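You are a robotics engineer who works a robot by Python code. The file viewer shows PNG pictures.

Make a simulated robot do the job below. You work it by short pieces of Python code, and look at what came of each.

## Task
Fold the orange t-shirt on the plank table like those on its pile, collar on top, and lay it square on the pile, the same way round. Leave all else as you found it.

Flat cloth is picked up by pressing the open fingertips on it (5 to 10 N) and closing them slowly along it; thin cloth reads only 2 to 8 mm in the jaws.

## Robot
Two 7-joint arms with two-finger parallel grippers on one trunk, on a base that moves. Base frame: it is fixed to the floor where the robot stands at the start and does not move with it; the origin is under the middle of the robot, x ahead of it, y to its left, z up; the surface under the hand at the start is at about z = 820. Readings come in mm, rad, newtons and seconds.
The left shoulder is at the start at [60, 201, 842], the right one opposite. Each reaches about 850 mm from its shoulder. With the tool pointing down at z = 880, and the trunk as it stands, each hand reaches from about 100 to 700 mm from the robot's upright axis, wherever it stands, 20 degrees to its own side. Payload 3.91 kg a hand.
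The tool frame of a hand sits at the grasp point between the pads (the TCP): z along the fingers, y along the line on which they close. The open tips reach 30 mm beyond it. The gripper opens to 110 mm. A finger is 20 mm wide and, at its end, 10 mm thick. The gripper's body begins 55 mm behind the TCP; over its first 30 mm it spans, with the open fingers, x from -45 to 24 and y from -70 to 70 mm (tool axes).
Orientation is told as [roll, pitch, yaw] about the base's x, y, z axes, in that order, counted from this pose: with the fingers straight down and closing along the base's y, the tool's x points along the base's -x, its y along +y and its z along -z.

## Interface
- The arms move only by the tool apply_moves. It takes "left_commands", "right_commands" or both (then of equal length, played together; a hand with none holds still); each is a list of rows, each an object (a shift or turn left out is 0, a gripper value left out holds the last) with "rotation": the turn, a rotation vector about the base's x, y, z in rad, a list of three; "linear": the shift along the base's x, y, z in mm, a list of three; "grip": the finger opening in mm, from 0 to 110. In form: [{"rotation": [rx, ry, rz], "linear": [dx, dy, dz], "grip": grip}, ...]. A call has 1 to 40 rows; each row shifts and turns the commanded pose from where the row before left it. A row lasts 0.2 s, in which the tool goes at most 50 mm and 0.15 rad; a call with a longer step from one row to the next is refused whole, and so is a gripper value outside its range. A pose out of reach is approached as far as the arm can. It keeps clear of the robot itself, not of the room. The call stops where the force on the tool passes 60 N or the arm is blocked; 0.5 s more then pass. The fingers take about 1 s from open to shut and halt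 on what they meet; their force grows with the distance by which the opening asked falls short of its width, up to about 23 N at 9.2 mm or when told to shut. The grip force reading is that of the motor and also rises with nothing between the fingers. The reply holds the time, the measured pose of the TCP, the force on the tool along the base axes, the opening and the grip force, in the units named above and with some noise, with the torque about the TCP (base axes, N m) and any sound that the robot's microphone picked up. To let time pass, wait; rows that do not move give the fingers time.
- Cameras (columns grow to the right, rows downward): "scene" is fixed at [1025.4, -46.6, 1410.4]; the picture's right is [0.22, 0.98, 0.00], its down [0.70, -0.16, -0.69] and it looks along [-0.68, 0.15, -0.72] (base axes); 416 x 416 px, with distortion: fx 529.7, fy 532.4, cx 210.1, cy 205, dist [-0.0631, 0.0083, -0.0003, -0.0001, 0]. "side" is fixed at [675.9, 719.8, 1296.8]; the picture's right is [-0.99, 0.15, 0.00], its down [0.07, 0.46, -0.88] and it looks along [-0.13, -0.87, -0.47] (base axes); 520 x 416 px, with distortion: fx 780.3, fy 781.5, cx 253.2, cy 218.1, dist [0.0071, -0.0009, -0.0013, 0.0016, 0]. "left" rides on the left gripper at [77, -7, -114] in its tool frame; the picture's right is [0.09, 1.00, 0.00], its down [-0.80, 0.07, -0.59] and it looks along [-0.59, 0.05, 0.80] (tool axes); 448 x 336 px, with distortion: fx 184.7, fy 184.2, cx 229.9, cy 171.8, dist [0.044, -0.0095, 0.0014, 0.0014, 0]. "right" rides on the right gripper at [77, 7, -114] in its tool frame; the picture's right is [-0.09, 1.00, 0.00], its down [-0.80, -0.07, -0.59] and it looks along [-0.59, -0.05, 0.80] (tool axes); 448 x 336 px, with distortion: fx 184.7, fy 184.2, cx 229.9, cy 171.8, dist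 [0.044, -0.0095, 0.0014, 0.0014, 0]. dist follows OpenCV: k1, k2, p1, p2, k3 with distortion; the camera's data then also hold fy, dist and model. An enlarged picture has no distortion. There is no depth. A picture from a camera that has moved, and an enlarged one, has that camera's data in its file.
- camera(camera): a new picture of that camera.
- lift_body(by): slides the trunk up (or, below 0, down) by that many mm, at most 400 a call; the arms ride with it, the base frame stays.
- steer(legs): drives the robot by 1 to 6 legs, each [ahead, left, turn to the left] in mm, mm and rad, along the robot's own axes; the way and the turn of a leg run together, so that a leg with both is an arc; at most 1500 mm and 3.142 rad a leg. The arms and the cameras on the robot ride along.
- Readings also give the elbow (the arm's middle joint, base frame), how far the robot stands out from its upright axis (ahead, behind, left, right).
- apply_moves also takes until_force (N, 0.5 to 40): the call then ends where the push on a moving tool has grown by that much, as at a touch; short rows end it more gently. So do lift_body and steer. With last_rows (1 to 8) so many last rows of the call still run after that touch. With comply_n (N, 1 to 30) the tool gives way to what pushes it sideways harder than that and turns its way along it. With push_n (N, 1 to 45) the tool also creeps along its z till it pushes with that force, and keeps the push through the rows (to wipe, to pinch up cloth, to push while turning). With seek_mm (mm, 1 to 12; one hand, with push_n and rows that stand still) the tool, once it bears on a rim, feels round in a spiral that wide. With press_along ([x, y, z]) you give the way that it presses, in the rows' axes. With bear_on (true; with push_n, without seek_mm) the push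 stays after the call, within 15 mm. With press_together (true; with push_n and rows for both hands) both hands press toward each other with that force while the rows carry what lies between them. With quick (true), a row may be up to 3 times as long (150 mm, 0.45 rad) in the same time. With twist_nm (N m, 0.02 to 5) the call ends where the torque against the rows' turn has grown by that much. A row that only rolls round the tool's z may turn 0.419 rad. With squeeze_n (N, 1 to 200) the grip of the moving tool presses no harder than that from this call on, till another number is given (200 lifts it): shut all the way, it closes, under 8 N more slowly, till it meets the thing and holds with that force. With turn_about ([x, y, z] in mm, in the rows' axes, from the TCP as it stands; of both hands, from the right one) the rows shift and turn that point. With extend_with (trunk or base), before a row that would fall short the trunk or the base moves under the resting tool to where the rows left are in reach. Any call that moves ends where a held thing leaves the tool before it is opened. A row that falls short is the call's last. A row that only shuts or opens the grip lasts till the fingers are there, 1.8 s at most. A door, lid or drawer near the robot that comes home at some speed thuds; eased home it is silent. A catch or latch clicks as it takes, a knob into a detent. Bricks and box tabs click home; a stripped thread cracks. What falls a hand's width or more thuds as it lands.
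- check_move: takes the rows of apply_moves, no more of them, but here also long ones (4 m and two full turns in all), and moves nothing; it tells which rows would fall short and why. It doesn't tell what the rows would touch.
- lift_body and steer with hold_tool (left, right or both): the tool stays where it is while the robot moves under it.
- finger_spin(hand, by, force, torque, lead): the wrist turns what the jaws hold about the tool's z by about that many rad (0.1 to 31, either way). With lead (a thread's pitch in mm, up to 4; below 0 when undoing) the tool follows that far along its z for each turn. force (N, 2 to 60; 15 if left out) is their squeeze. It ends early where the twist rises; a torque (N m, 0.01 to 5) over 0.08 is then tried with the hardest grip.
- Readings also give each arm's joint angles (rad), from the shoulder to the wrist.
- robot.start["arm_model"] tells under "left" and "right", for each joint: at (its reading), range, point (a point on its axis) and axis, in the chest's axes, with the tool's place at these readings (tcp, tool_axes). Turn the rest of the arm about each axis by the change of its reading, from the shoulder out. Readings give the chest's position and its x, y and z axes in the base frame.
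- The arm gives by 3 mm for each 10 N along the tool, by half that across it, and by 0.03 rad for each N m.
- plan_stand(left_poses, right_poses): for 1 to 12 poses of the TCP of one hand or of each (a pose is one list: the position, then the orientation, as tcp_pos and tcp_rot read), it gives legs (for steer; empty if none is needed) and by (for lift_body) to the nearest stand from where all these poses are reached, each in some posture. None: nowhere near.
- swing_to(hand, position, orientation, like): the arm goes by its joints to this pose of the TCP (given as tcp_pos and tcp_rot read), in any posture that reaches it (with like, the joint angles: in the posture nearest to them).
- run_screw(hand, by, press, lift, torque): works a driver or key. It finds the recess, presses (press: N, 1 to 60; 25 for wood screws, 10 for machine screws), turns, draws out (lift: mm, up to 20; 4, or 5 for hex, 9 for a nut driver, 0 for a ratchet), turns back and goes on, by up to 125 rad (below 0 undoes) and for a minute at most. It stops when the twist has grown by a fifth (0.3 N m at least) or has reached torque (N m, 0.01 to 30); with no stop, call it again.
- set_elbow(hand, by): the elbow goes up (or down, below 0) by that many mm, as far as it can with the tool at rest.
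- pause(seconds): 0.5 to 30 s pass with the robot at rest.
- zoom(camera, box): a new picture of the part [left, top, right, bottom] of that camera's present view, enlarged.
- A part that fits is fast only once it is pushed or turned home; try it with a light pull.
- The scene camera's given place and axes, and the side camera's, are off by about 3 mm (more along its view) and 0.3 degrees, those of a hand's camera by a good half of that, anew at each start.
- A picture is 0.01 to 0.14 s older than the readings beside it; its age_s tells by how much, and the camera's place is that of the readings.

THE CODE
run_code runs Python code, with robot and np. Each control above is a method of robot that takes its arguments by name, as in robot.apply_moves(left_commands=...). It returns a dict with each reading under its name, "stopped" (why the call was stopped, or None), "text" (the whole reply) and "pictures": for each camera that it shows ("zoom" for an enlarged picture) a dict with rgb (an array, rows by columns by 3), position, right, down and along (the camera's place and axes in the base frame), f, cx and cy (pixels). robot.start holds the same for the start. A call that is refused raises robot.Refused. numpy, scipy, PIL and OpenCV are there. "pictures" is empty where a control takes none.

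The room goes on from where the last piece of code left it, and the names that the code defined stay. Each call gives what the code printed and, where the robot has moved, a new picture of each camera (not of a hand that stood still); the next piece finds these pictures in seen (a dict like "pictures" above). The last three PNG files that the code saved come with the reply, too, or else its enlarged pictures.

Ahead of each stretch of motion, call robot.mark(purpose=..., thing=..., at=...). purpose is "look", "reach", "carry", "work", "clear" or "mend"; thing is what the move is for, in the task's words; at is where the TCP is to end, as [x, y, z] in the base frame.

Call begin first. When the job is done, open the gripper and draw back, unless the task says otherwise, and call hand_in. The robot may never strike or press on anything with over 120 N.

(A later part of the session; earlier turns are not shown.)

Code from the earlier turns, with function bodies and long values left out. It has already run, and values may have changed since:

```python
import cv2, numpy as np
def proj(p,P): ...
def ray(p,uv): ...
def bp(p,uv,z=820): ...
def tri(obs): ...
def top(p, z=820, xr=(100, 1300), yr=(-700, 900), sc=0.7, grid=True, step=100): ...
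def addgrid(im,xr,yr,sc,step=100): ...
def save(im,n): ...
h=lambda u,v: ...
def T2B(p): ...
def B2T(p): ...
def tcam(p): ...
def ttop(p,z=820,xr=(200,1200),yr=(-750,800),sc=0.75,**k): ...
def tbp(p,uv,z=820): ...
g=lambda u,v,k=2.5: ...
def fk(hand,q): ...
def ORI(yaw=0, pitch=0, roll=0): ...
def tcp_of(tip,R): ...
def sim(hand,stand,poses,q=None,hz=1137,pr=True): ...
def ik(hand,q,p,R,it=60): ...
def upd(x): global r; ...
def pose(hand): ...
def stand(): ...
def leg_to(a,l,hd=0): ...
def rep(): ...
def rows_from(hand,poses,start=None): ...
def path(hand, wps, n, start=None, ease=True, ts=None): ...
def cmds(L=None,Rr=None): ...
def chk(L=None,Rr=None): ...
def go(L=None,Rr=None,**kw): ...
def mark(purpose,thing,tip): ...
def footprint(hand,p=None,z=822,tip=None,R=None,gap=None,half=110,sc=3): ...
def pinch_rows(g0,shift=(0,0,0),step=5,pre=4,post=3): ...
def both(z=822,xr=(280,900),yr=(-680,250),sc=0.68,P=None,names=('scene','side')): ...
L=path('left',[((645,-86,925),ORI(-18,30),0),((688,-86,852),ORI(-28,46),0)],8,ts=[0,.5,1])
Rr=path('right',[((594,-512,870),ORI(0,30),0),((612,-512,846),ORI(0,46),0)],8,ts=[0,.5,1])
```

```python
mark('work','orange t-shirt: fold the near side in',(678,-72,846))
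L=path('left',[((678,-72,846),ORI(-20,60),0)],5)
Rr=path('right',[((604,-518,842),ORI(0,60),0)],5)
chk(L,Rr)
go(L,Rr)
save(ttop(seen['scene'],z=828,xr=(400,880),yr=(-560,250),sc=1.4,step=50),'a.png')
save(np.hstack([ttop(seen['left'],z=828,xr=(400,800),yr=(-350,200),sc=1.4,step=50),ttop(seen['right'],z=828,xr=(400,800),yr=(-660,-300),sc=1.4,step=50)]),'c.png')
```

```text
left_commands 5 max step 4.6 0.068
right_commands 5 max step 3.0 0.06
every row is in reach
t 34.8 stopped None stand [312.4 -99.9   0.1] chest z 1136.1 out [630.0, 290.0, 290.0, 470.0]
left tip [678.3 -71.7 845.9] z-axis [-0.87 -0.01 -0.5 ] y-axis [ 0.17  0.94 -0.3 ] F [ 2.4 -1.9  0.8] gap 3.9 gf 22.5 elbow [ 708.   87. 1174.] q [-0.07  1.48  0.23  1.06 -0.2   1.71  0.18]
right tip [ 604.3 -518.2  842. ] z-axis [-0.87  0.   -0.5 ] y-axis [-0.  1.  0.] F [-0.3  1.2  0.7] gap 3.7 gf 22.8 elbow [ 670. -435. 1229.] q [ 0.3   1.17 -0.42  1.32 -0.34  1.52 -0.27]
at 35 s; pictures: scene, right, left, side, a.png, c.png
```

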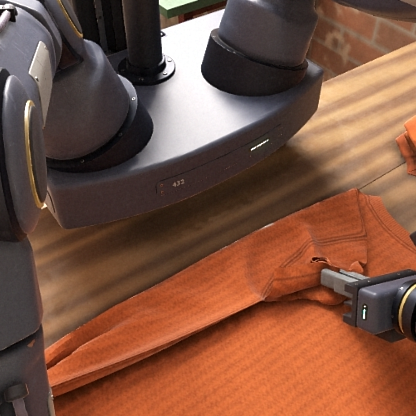

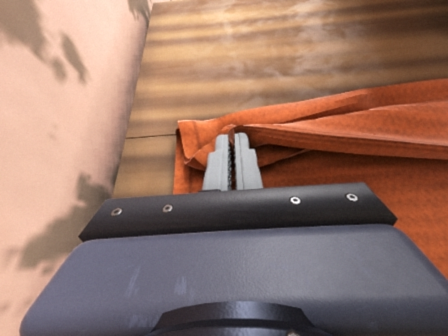

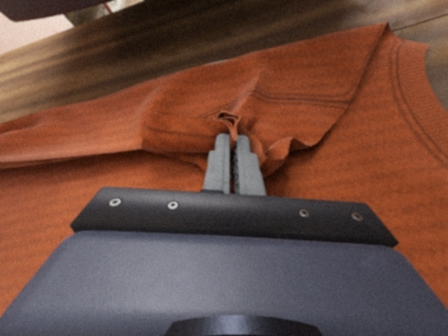

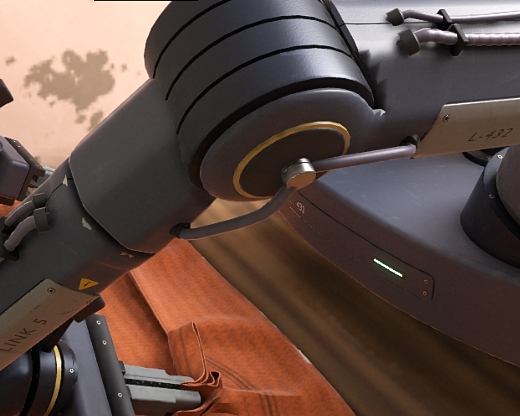

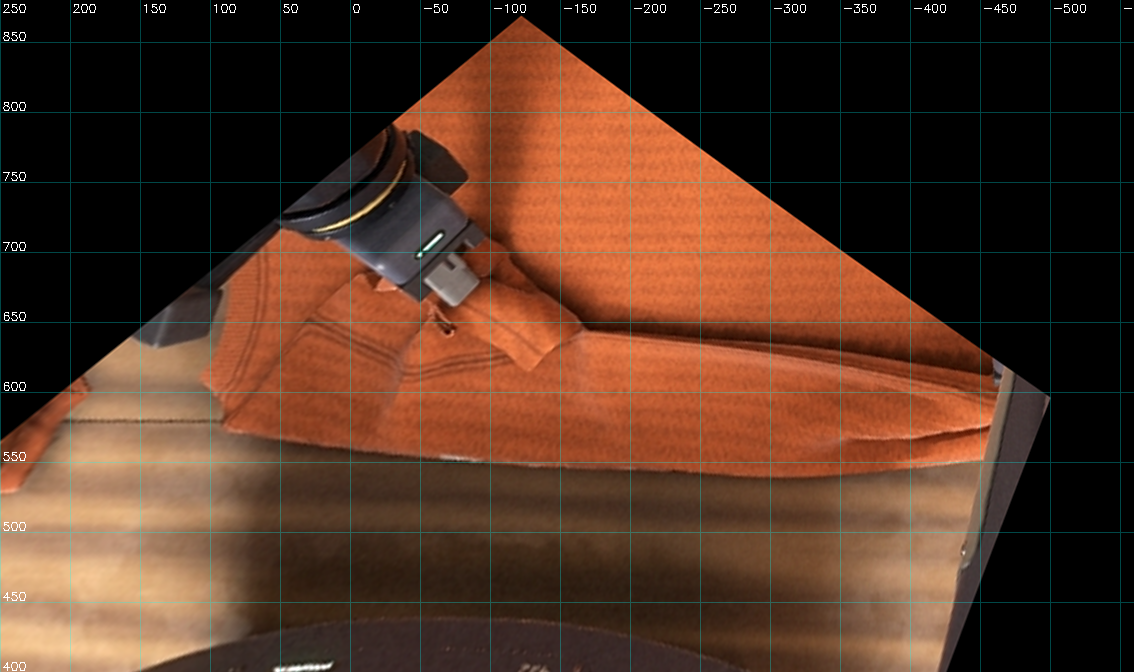

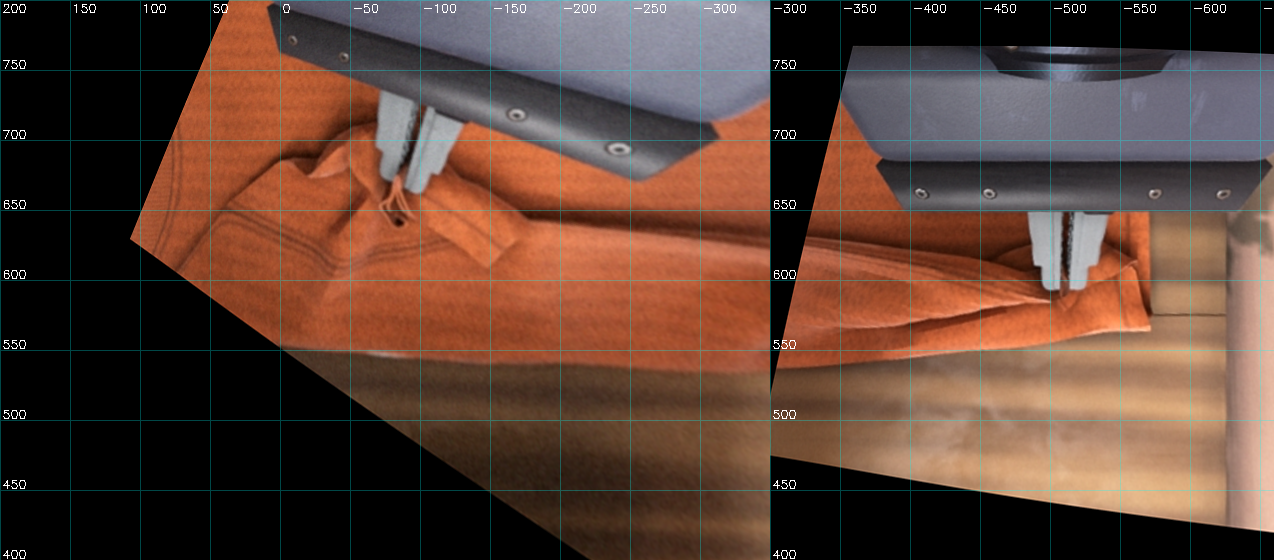

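```python
mark('clear','orange t-shirt: near flap',(770,-72,900))
L=path('left',[((690,-72,846),ORI(-20,60),22),((722,-72,852),ORI(-20,55),45),((790,-75,910),ORI(-24,30),55)],10,ts=[0,.25,.5,1],ease=False)
Rr=path('right',[((616,-520,842),ORI(0,60),22),((648,-524,848),ORI(0,55),45),((716,-526,905),ORI(0,30),55)],10,ts=[0,.25,.5,1],ease=False)
chk(L,Rr)
go(L,Rr)
def now(*n): return {k:robot.camera(camera=k)['pictures'][k] for k in (n or ('scene','side','left','right'))}
P=now()
save(ttop(P['scene'],z=828,xr=(400,880),yr=(-560,250),sc=1.4,step=50),'a.png')
save(np.hstack([ttop(P['left'],z=828,xr=(450,850),yr=(-350,200),sc=1.4,step=50),ttop(P['right'],z=828,xr=(450,850),yr=(-660,-300),sc=1.4,step=50)]),'c.png')
```

```text
left_commands 10 max step 21.7 0.088
right_commands 10 max step 21.4 0.087
every row is in reach
t 37.9 stopped None stand [312.4 -99.9   0.1] chest z 1136.5 out [660.0, 290.0, 290.0, 480.0]
left tip [790.5 -75.4 910.1] z-axis [-0.5   0.   -0.87] y-axis [ 0.36  0.91 -0.2 ] F [ 1.4 -0.3  0.4] gap 55.7 gf 0.0 elbow [ 685.   90. 1263.] q [-0.17  1.22  0.25  1.06 -0.36  1.51  0.14]
right tip [ 715.5 -526.5  905.4] z-axis [-0.5  -0.   -0.87] y-axis [-0.  1. -0.] F [-0.4  0.2  0.2] gap 53.4 gf 0.0 elbow [ 621. -436. 1324.] q [ 0.24  0.86 -0.34  1.34 -0.28  1.31 -0.3 ]
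at 38 s; pictures: scene, right, left, side, a.png, c.png
```

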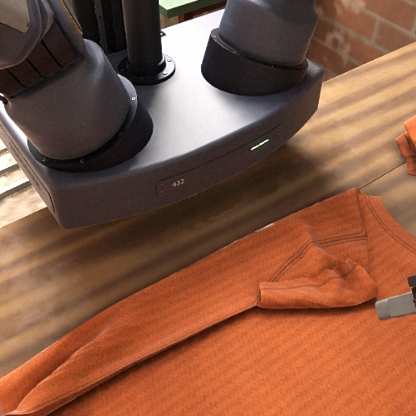

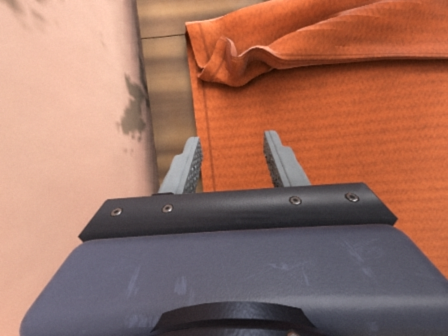

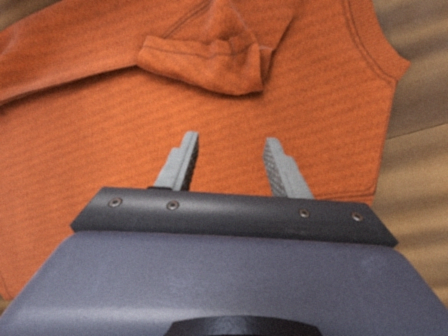

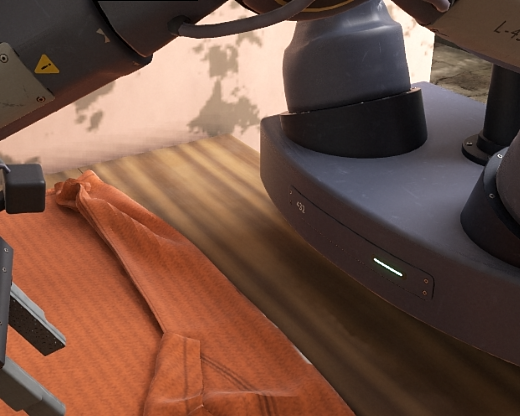

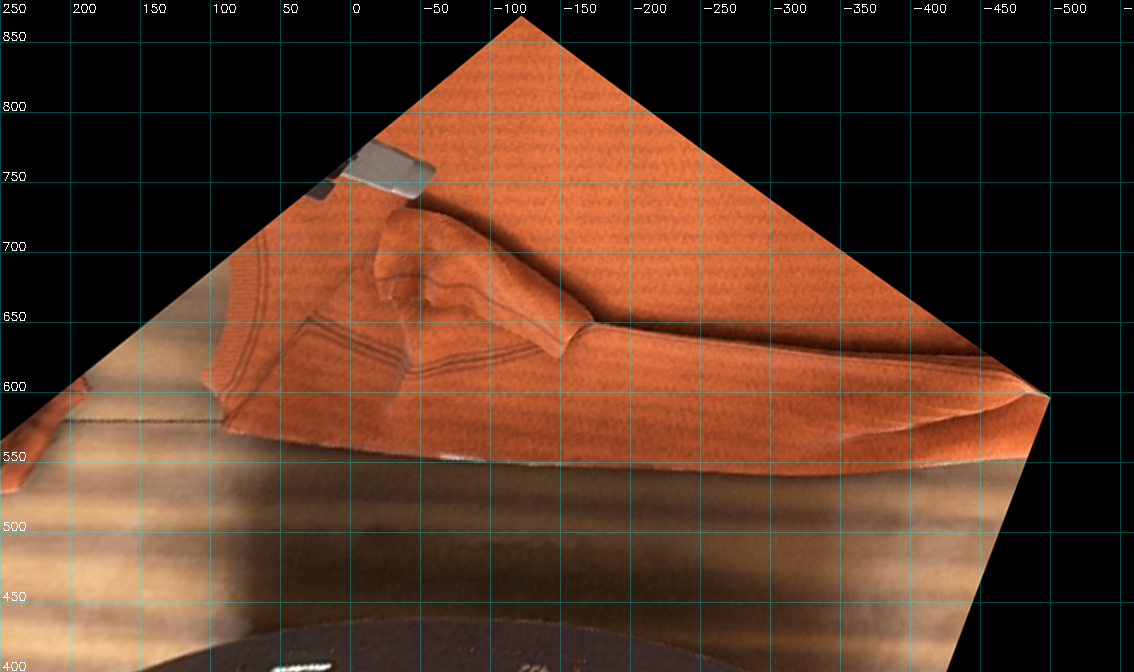

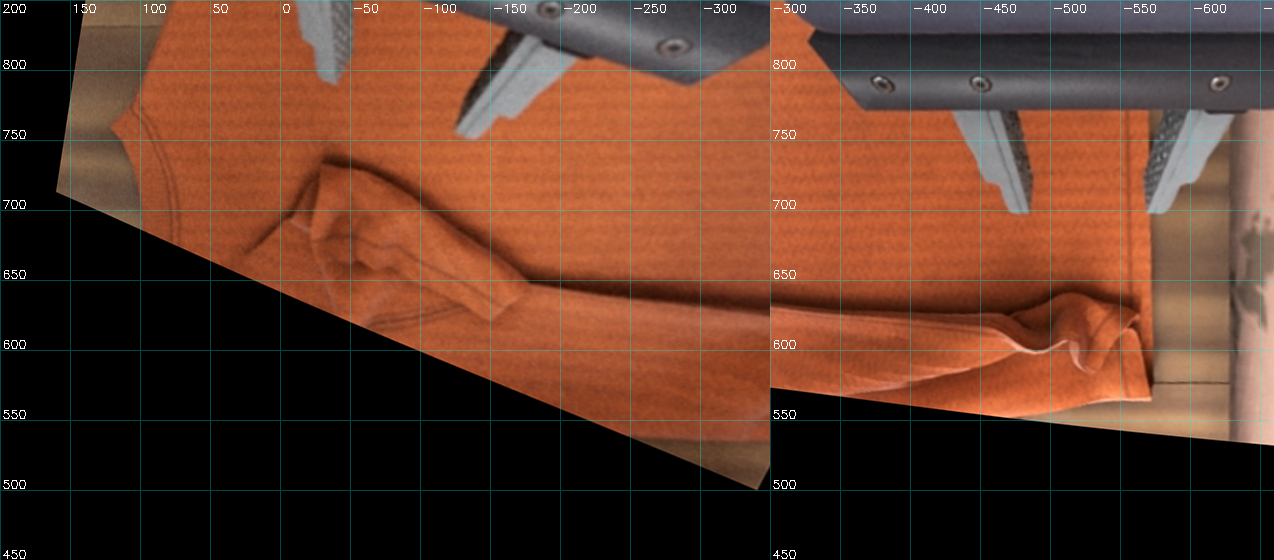

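```python
def zm(cam,box,k=2):
    p=robot.zoom(camera=cam,box=box)['pictures']['zoom']; return p,cv2.resize(p['rgb'],None,fx=k,fy=k,interpolation=cv2.INTER_CUBIC)
p1,i1=zm('right',[160,0,320,120]); p2,i2=zm('side',[35,150,165,254],1.6); p3,i3=zm('scene',[240,180,400,340]); p4,i4=zm('left',[120,0,320,150])
save(np.hstack([i1[:660],i2[:660]]),'a.png'); save(i3,'b.png'); save(i4,'c.png')
```

```text
at 38 s; pictures: a.png, b.png, c.png
```

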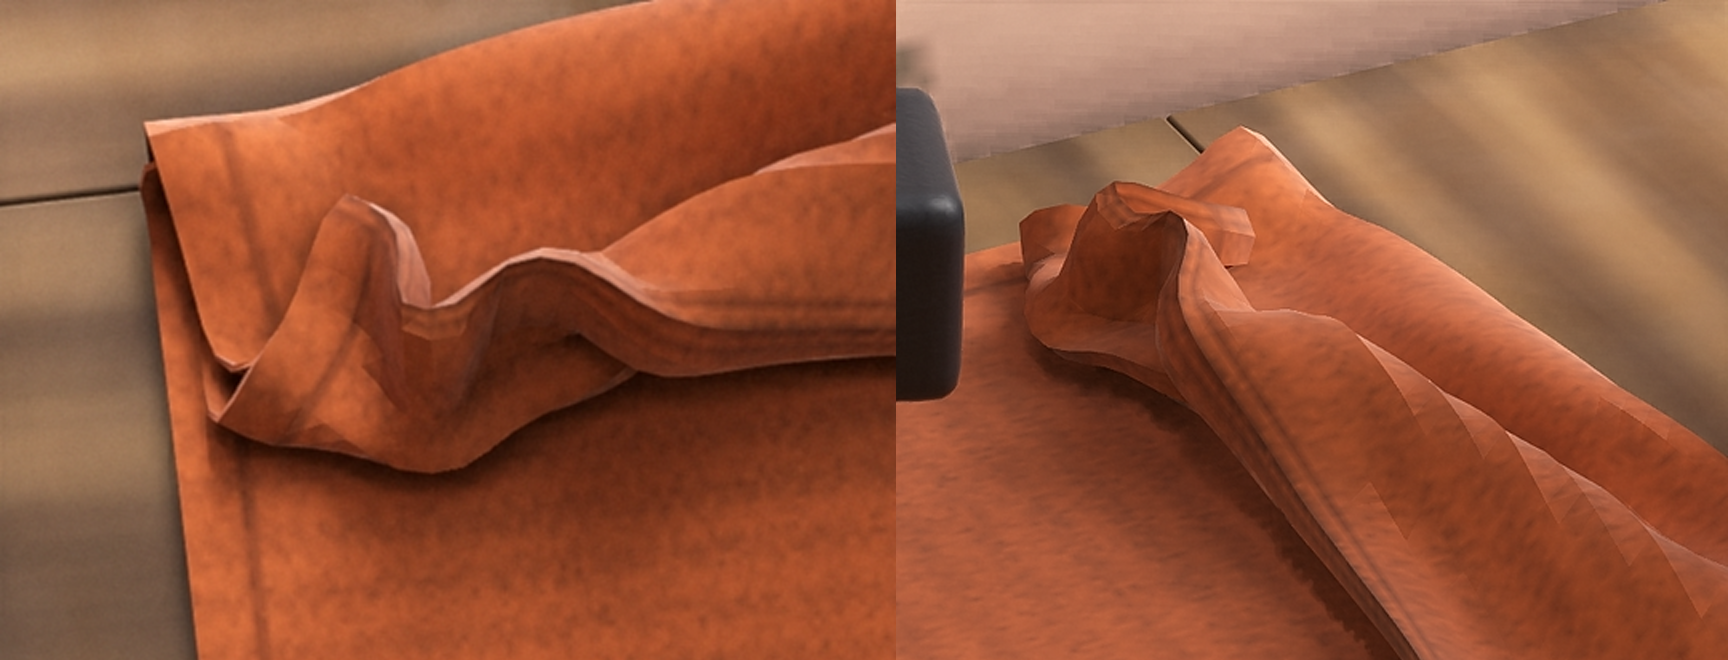

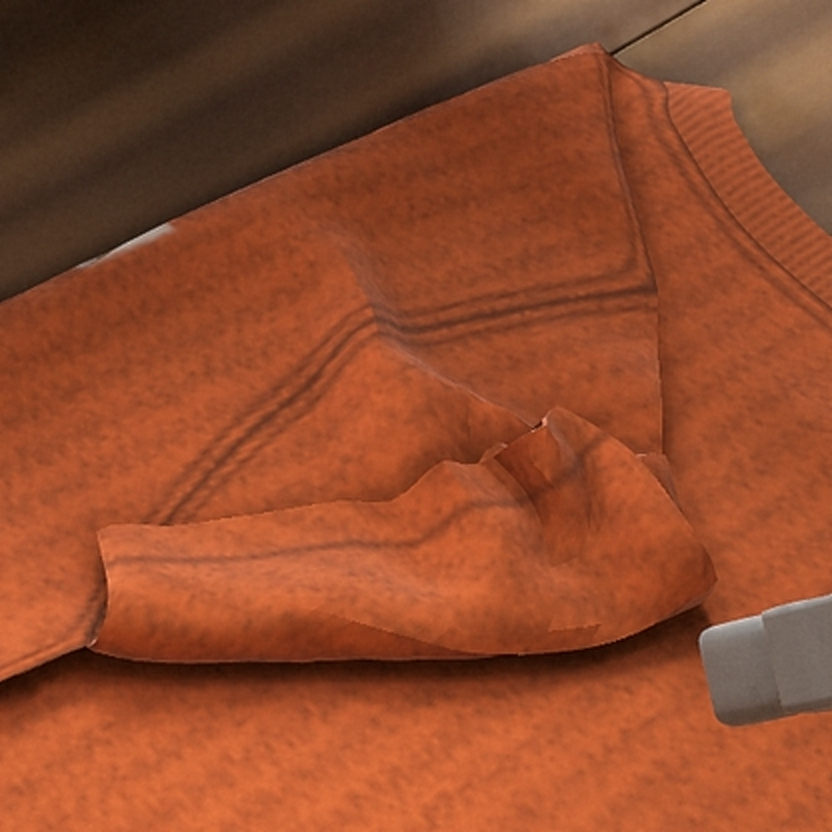

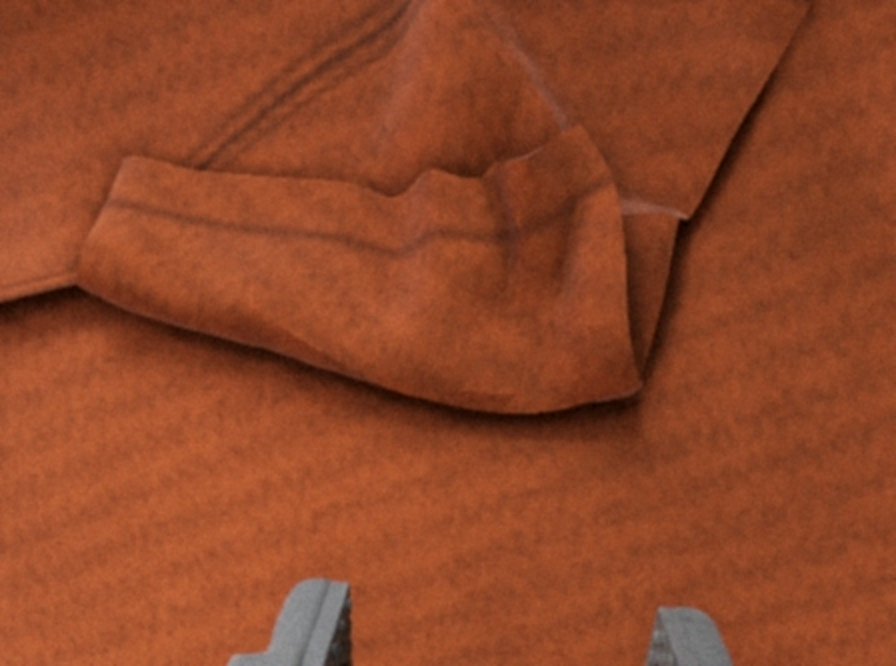

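```python
t3,t4,t1,t2=tcam(p3),tcam(p4),tcam(p1),tcam(p2)
for n,a,b in [('cuff low corner',(100,530),(127,157)),('cuff tip',(553,408),(582,126)),('cuff fold end1',(90,645),(78,286)),('cuff fold end2',(716,580),(640,392)),('bump',(445,462),(430,171)),('side kink',(664,455),(686,217))]:
    print(n,tri([(t3,h(*a)),(t4,h(*b))]))
for n,a,b in [('hem fold corner',(146,122),(1243-896,127)),('hem kink',(232,368),(1022-896,212)),('peak',(550,250),(1185-896,215)),('corner',(345,195),(1250-896,225))]:
    print(n,tri([(t1,h(*a)),(t2,g(*b,1.6))]))
```

```text
cuff low corner (array([ 625. , -149. ,  829.8]), [array([-0.9, -2.6]), array([1. , 3.1])])
cuff tip (array([667.1, -26.1, 832.5]), [array([-0.9, -2.1]), array([0.2, 2.9])])
cuff fold end1 (array([ 652.3, -174.7,  831.8]), [array([-0.7, -1.5]), array([0.7, 1.5])])
cuff fold end2 (array([731. , -28.9, 825.7]), [array([2., 2.]), array([-0.9, -2.5])])
bump (array([666. , -66.5, 838.5]), [array([-0.9, -2. ]), array([0.5, 2.7])])
side kink (array([691.2,  -4.4, 819.2]), [array([-0.3, -0.5]), array([-0. ,  0.7])])
hem fold corner (array([ 574.3, -568. ,  844.1]), [array([-0.2, -1.5]), array([-1. ,  0.9])])
hem kink (array([ 625.8, -555.1,  843.8]), [array([0.6, 7.8]), array([ 7.2, -4.3])])
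peak (array([ 615.2, -491.6,  863.6]), [array([ 0.2, -4.2]), array([-3.3,  2.4])])
corner (array([ 588.7, -529.4,  839.5]), [array([-0.2, -2.8]), array([-2.2,  1.8])])
at 38 s; pictures: none, as the robot has not moved
```

```python
mark('mend','orange t-shirt: smooth the turned-back cuff and hem corner',(770,-150,828))
ts=[0,.17,.30,.37,.56,.80,1]
L=path('left',[((690,-68,895),ORI(-30,14),55),((618,-66,858),ORI(-32,8),55),((622,-70,829),ORI(-32,8),55),((690,-108,828),ORI(-32,8),60),((768,-150,829),ORI(-32,8),65),((850,-130,915),ORI(-45,5),50)],26,ts=ts,ease=False)
Rr=path('right',[((630,-516,900),ORI(0,16),40),((580,-511,872),ORI(0,10),40),((584,-512,852),ORI(0,10),40),((632,-519,836),ORI(0,10),50),((700,-530,830),ORI(0,10),70),((790,-525,915),ORI(-25,5),50)],26,ts=ts,ease=False)
chk(L,Rr)
sim('left',stand(),[x[:2] for x in L[1::4]]); sim('right',stand(),[x[:2] for x in Rr[1::4]]);
```

```text
left_commands 26 max step 30.5 0.067
right_commands 26 max step 30.9 0.086
every row is in reach
left [744. -71. 906.] err 0.0 0.0 elbow [ 662.  110. 1308.] q [-0.17  1.07  0.25  1.41 -0.41  1.23  0.2 ]
left [648. -67. 881.] err 0.0 0.0 elbow [ 623.  106. 1362.] q [-0.28  0.89  0.19  1.95 -0.58  0.73  0.43]
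left [624. -71. 829.] err 0.0 0.0 elbow [ 636.   61. 1343.] q [-0.39  1.01  0.06  2.03 -0.7   0.48  0.59]
left [ 682. -104.  828.] err 0.1 0.0 elbow [ 653.   61. 1319.] q [-0.34  1.09  0.14  1.79 -0.65  0.66  0.48]
left [ 732. -137.  828.] err 0.0 0.0 elbow [ 667.   48. 1292.] q [-0.34  1.19  0.19  1.54 -0.6   0.81  0.4 ]
left [ 785. -149.  836.] err 0.0 0.0 elbow [ 677.   45. 1270.] q [-0.31  1.26  0.22  1.31 -0.6   0.95  0.26]
left [ 850. -130.  915.] err 0.0 0.0 elbow [ 672.   67. 1287.] q [-0.27  1.18  0.29  1.12 -0.6   1.18 -0.03]
right [ 674. -521.  904.] err 0.1 0.0 elbow [ 585. -440. 1359.] q [ 0.25  0.71 -0.36  1.6  -0.31  1.08 -0.3 ]
right [ 600. -513.  890.] err 0.2 0.0 elbow [ 528. -450. 1398.] q [ 0.31  0.51 -0.4   2.   -0.37  0.68 -0.33]
right [ 586. -512.  850.] err 0.0 0.0 elbow [ 544. -464. 1378.] q [ 0.38  0.58 -0.4   2.06 -0.37  0.47 -0.35]
right [ 626. -518.  837.] err 0.0 0.0 elbow [ 566. -466. 1359.] q [ 0.38  0.67 -0.35  1.92 -0.33  0.53 -0.34]
right [ 667. -526.  831.] err 0.0 0.0 elbow [ 583. -466. 1343.] q [ 0.38  0.74 -0.32  1.77 -0.3   0.62 -0.34]
right [ 717. -530.  836.] err 0.0 0.0 elbow [ 599. -460. 1330.] q [ 0.35  0.8  -0.31  1.61 -0.24  0.72 -0.25]
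right [ 790. -525.  915.] err 0.1 0.0 elbow [ 595. -432. 1355.] q [ 0.21  0.74 -0.36  1.42 -0.14  0.93  0.06]
at 38 s; pictures: scene, side
```

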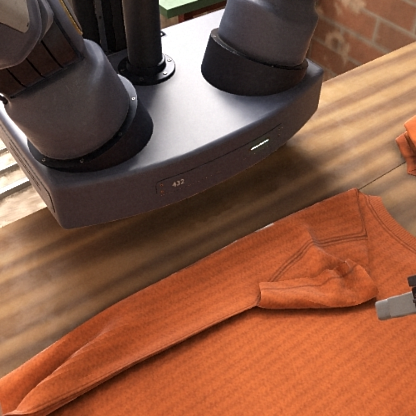

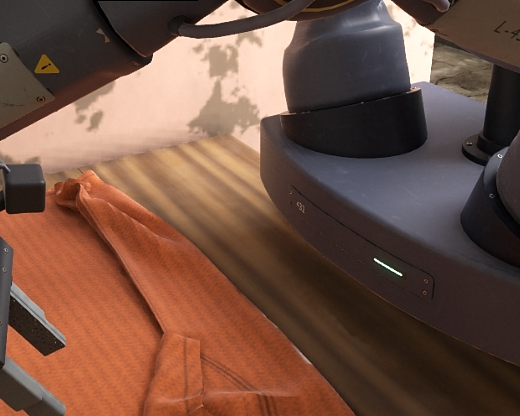

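```python
Lrest,Rrest=L[15:],Rr[15:]
go(L[:15],Rr[:15])
p1,i1=zm('right',[140,20,340,190]); p3,i3=zm('scene',[220,170,416,366])
save(i1,'a.png'); save(i3,'b.png')
```

```text
t 41.7 stopped None stand [312.4 -99.9   0.1] chest z 1136.4 out [470.0, 290.0, 290.0, 470.0]
left tip [ 694.9 -110.8  828.2] z-axis [-0.14  0.   -0.99] y-axis [ 0.52  0.85 -0.07] F [-0.3  0.1  1.3] gap 59.6 gf 0.0 elbow [ 656.   58. 1316.] q [-0.34  1.1   0.14  1.75 -0.64  0.68  0.47]
right tip [ 636.5 -519.6  835. ] z-axis [-0.17 -0.   -0.99] y-axis [-0.  1.  0.] F [-0.3 -0.1  0. ] gap 52.2 gf 0.2 elbow [ 569. -466. 1357.] q [ 0.37  0.68 -0.35  1.9  -0.33  0.54 -0.33]
at 42 s; pictures: scene, right, left, side, a.png, b.png
```

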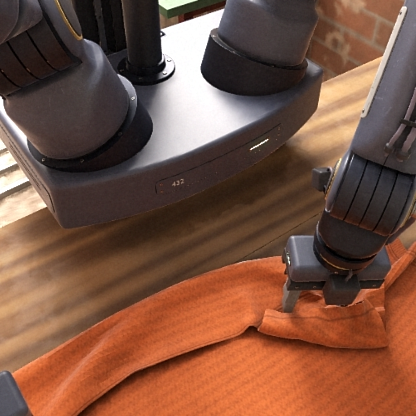

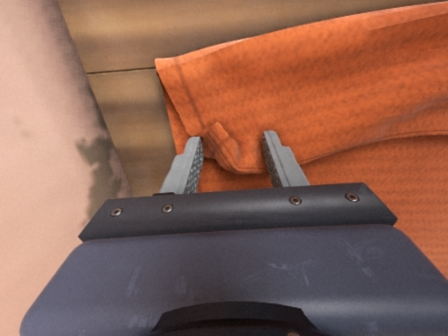

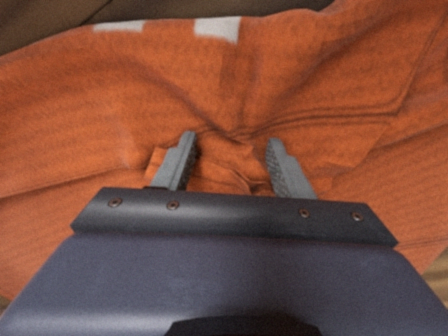

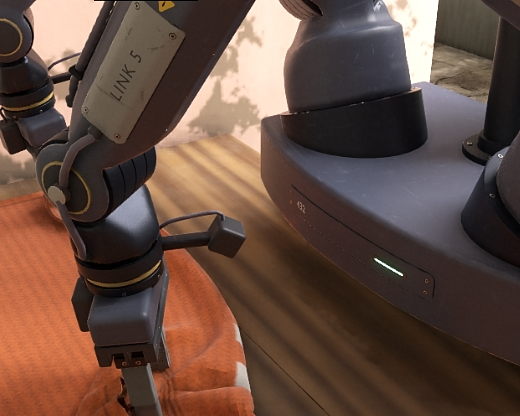

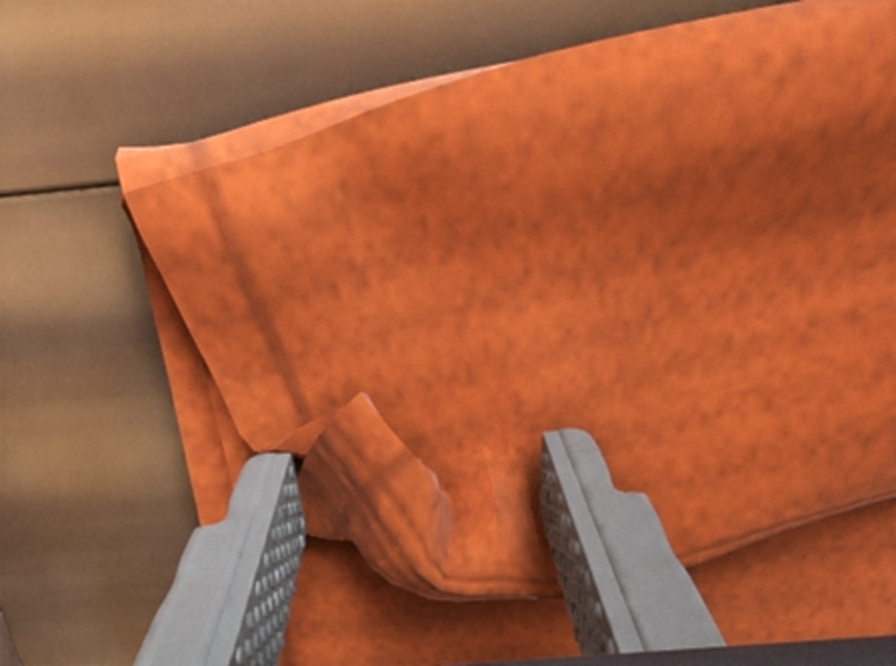

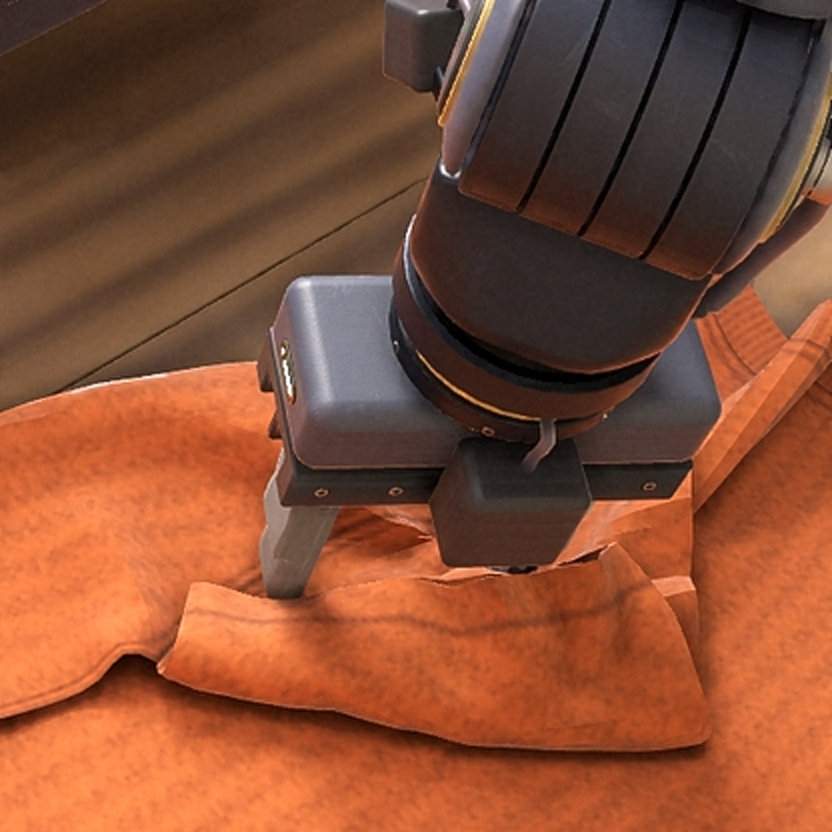

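```python
P=now()
save(ttop(P['scene'],z=828,xr=(400,880),yr=(-560,250),sc=1.4,step=50),'a.png')
save(ttop(P['side'],z=828,xr=(400,880),yr=(-680,130),sc=1.4,step=50),'b.png')
p4,i4=zm('left',[60,0,448,260],2.4); save(i4,'c.png')
```

```text
at 42 s; pictures: a.png, b.png, c.png
```

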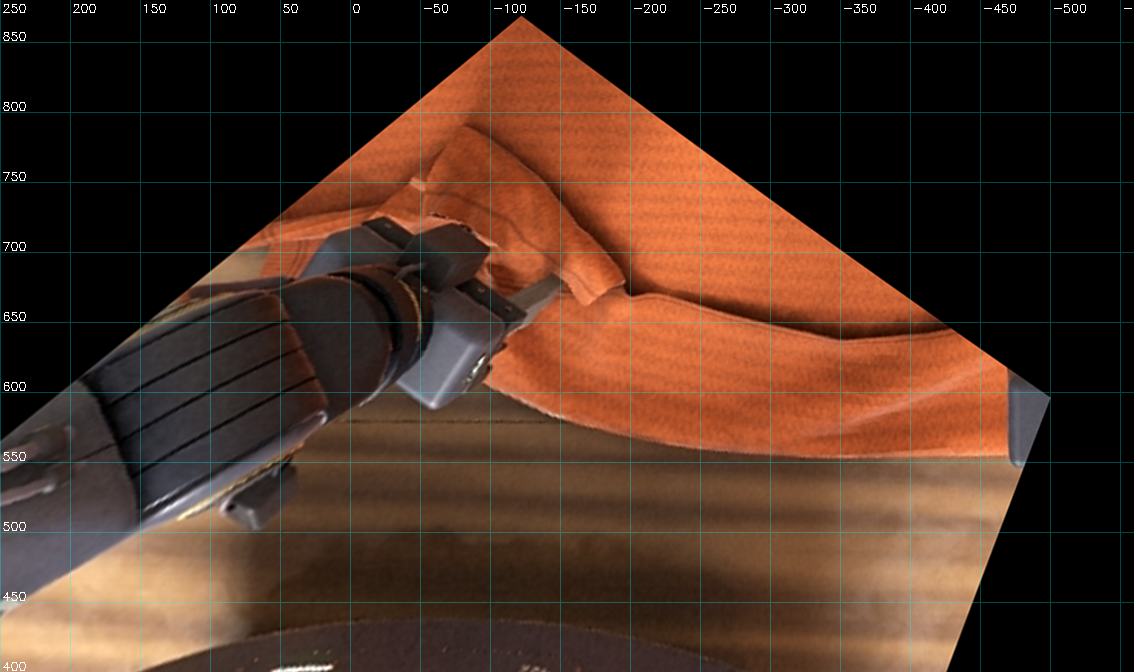

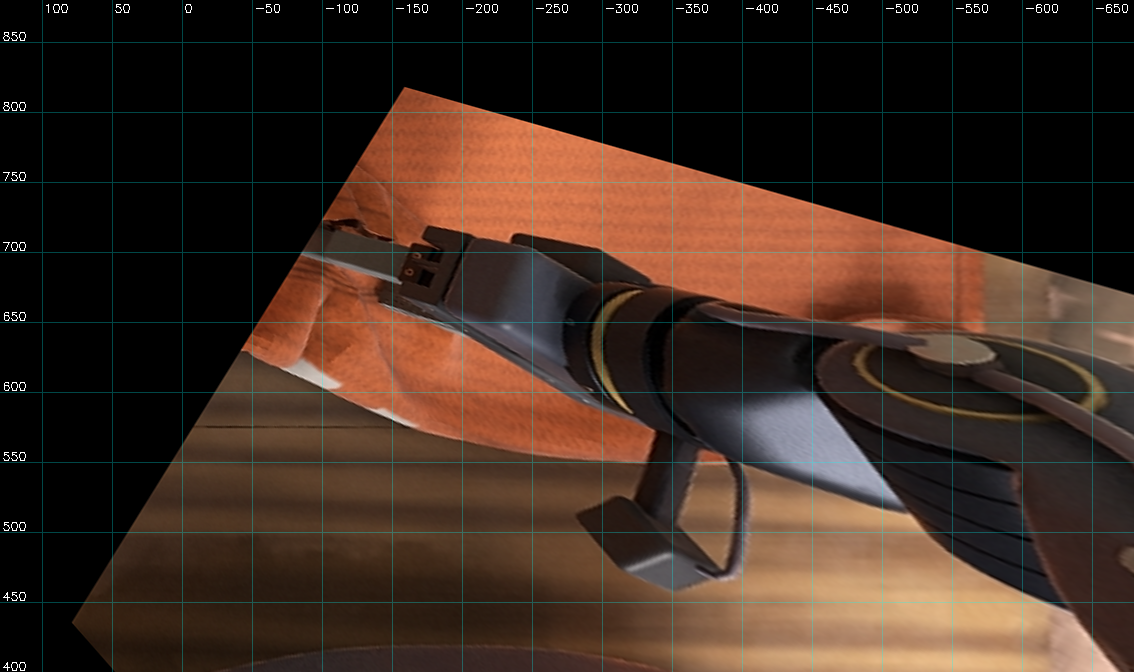

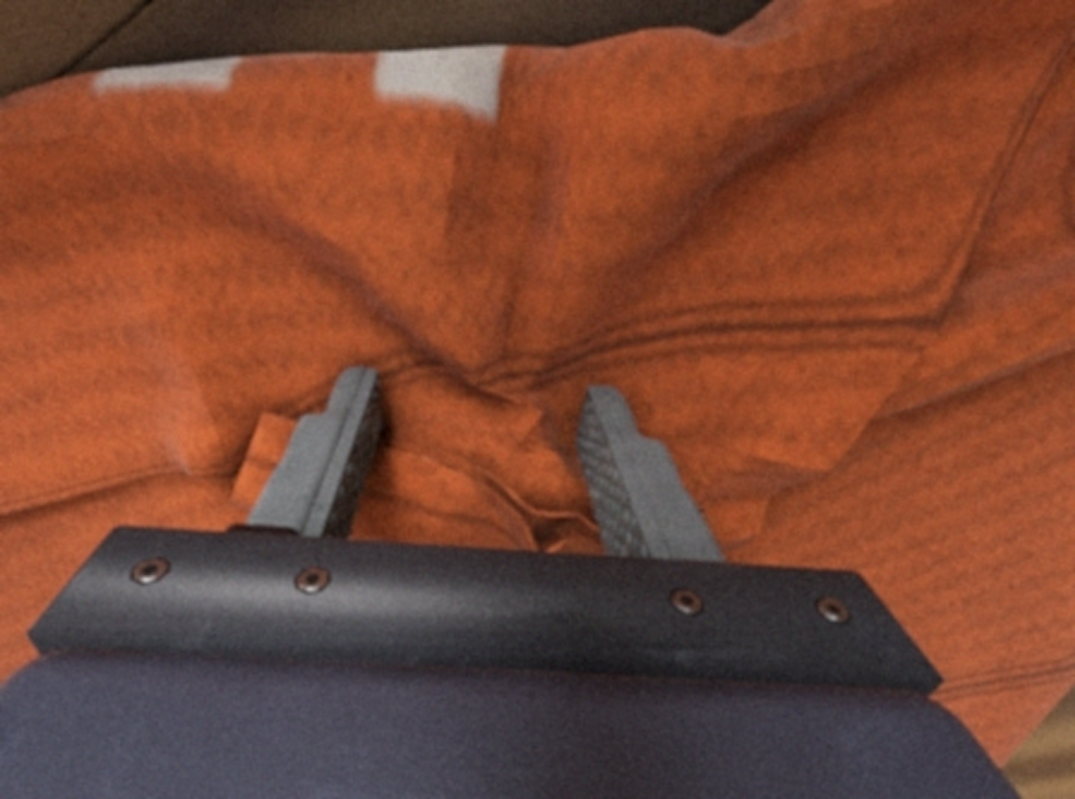

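```python
mark('mend','orange t-shirt: draw the near shoulder back',(618,-66,827))
L=path('left',[((688,-107,826.8),ORI(-32,8),59.6),((618,-66,826.8),ORI(-32,8),59.6)],12,ts=[0,.15,1],ease=False)
Rr=path('right',[((660,-520,834),ORI(0,10),40),((700,-526,834),ORI(0,10),36),((760,-526,900),ORI(-10,10),36)],12,ts=[0,.3,.6,1],ease=False)
L=[(a,b,None) for a,b,c in L]
go(L,Rr)
P=now()
save(ttop(P['scene'],z=828,xr=(400,880),yr=(-560,250),sc=1.4,step=50),'a.png')
p4,i4=zm('left',[60,0,448,260],2.4); save(i4,'c.png')
```

```text
t 44.5 stopped None stand [312.4 -99.9   0.1] chest z 1136.4 out [540.0, 290.0, 290.0, 480.0]
left tip [618.6 -66.8 827.8] z-axis [-0.13  0.   -0.99] y-axis [ 0.52  0.85 -0.07] F [ 1.4 -0.9  2. ] gap 59.6 gf 0.0 elbow [ 632.   55. 1349.] q [-0.41  1.    0.03  2.08 -0.71  0.44  0.6 ]
right tip [ 761.1 -526.1  900.7] z-axis [-0.18  0.   -0.98] y-axis [ 0.17  0.98 -0.03] F [-0.3  0.  -0.2] gap 36.1 gf 0.1 elbow [ 593. -442. 1351.] q [ 0.25  0.74 -0.32  1.47 -0.22  0.96 -0.16]
at 45 s; pictures: scene, right, left, side, a.png, c.png
```

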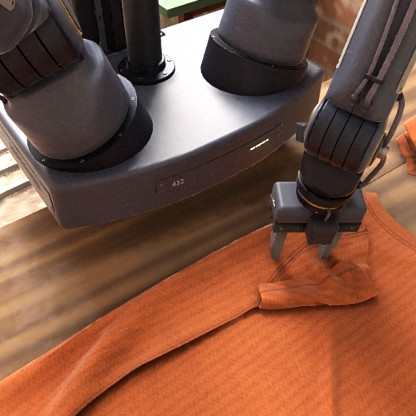

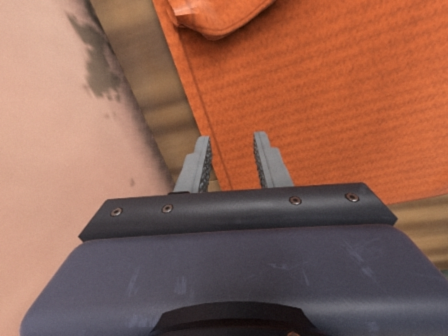

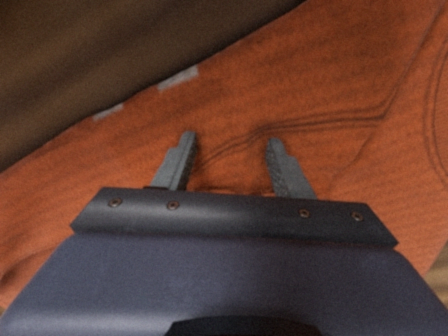

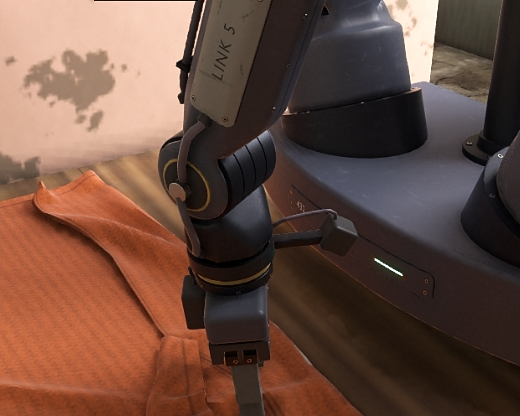

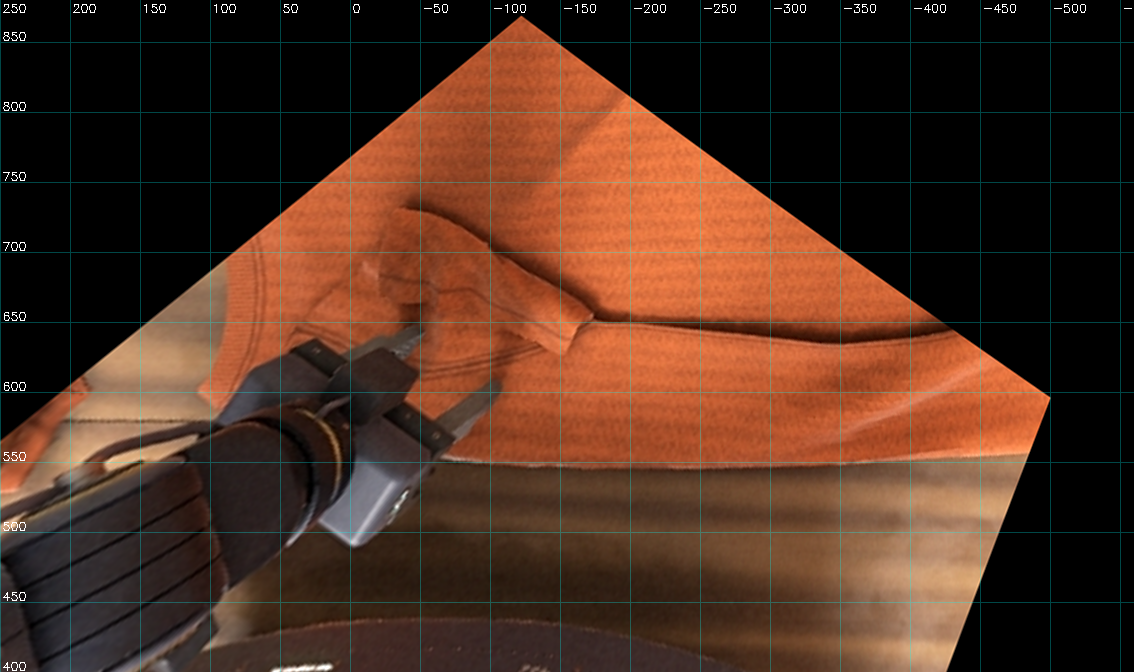

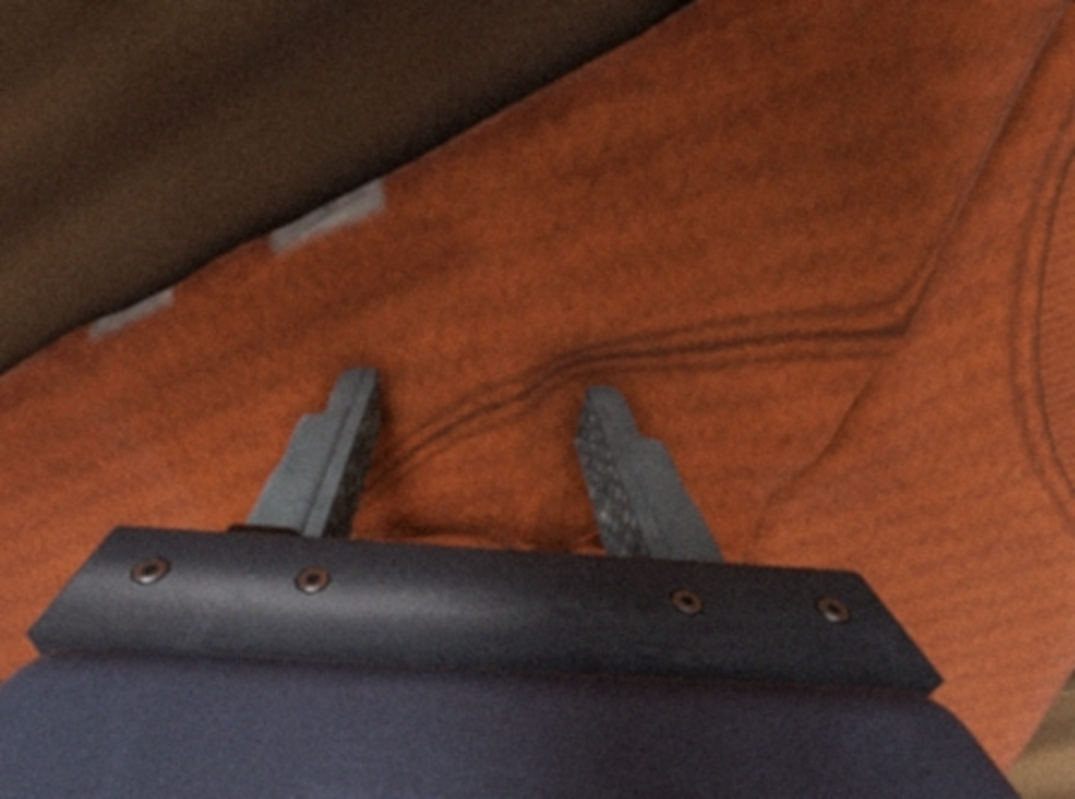

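```python
mark('reach','orange t-shirt: far sleeve and hem corner',(900,-70,1000))
L=path('left',[((619,-67,850),ORI(-32,8),59),((700,-70,935),ORI(-60,5),50),((900,-40,985),ORI(-112,0),40)],14,ts=[0,.14,.45,1])
Rr=path('right',[((870,-470,975),ORI(-90,0),40)],14)
chk(L,Rr)
sim('left',stand(),[x[:2] for x in L[1::4]]); sim('right',stand(),[x[:2] for x in Rr[1::4]]);
```

```text
left_commands 14 max step 37.2 0.145
right_commands 14 max step 12.2 0.123
every row is in reach
left [619. -67. 844.] err 0.0 0.0 elbow [ 626.   68. 1356.] q [-0.39  0.96  0.07  2.07 -0.68  0.5   0.57]
left [688. -70. 928.] err 0.0 0.0 elbow [ 607.  131. 1378.] q [-0.23  0.8   0.3   1.89 -0.66  0.86  0.03]
left [801. -60. 973.] err 0.1 0.0 elbow [ 630.  151. 1348.] q [-0.1   0.88  0.44  1.51 -0.72  1.14 -0.69]
left [900. -40. 985.] err 0.2 0.0 elbow [ 663.  146. 1301.] q [-0.05  1.05  0.51  1.1  -0.8   1.31 -1.29]
right [ 773. -520.  909.] err 0.0 0.0 elbow [ 597. -435. 1350.] q [ 0.23  0.76 -0.34  1.43 -0.17  0.99 -0.03]
right [ 806. -503.  931.] err 0.0 0.0 elbow [ 603. -415. 1355.] q [ 0.14  0.77 -0.41  1.36 -0.06  1.02  0.36]
right [ 843. -484.  957.] err 0.0 0.0 elbow [ 610. -388. 1360.] q [ 0.02  0.79 -0.51  1.29  0.04  1.05  0.83]
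right [ 870. -470.  975.] err 0.0 0.0 elbow [ 617. -366. 1360.] q [-0.06  0.82 -0.6   1.23  0.11  1.07  1.18]
at 45 s; pictures: scene, side
```

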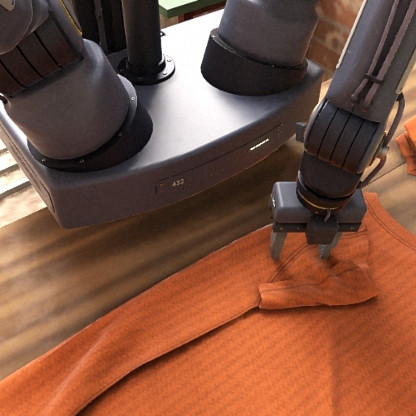

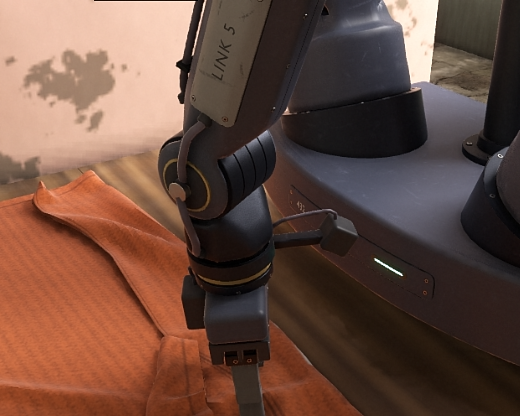

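```python
go(L,Rr)
P=now()
save(ttop(P['left'],z=824,xr=(500,1120),yr=(-400,250),sc=1.4,step=50),'a.png')
save(ttop(P['right'],z=824,xr=(500,1120),yr=(-680,-250),sc=1.4,step=50),'b.png')
save(ttop(P['scene'],z=828,xr=(400,880),yr=(-560,250),sc=1.4,step=50),'c.png')
```

```text
t 48.5 stopped None stand [312.4 -99.9   0.1] chest z 1136.2 out [650.0, 290.0, 330.0, 420.0]
left tip [900.3 -39.2 983.8] z-axis [ 0.    0.01 -1.  ] y-axis [ 0.93 -0.38 -0.  ] F [-0.1 -0.1  0. ] gap 41.6 gf 0.0 elbow [ 662.  147. 1305.] q [-0.05  1.03  0.5   1.13 -0.8   1.3  -1.28]
right tip [ 869.4 -470.5  973.7] z-axis [-0. -0. -1.] y-axis [ 1. -0. -0.] F [ 0.   0.  -0.2] gap 39.1 gf 0.1 elbow [ 615. -366. 1364.] q [-0.08  0.8  -0.6   1.25  0.1   1.06  1.19]
at 49 s; pictures: scene, right, left, side, a.png, b.png, c.png
```

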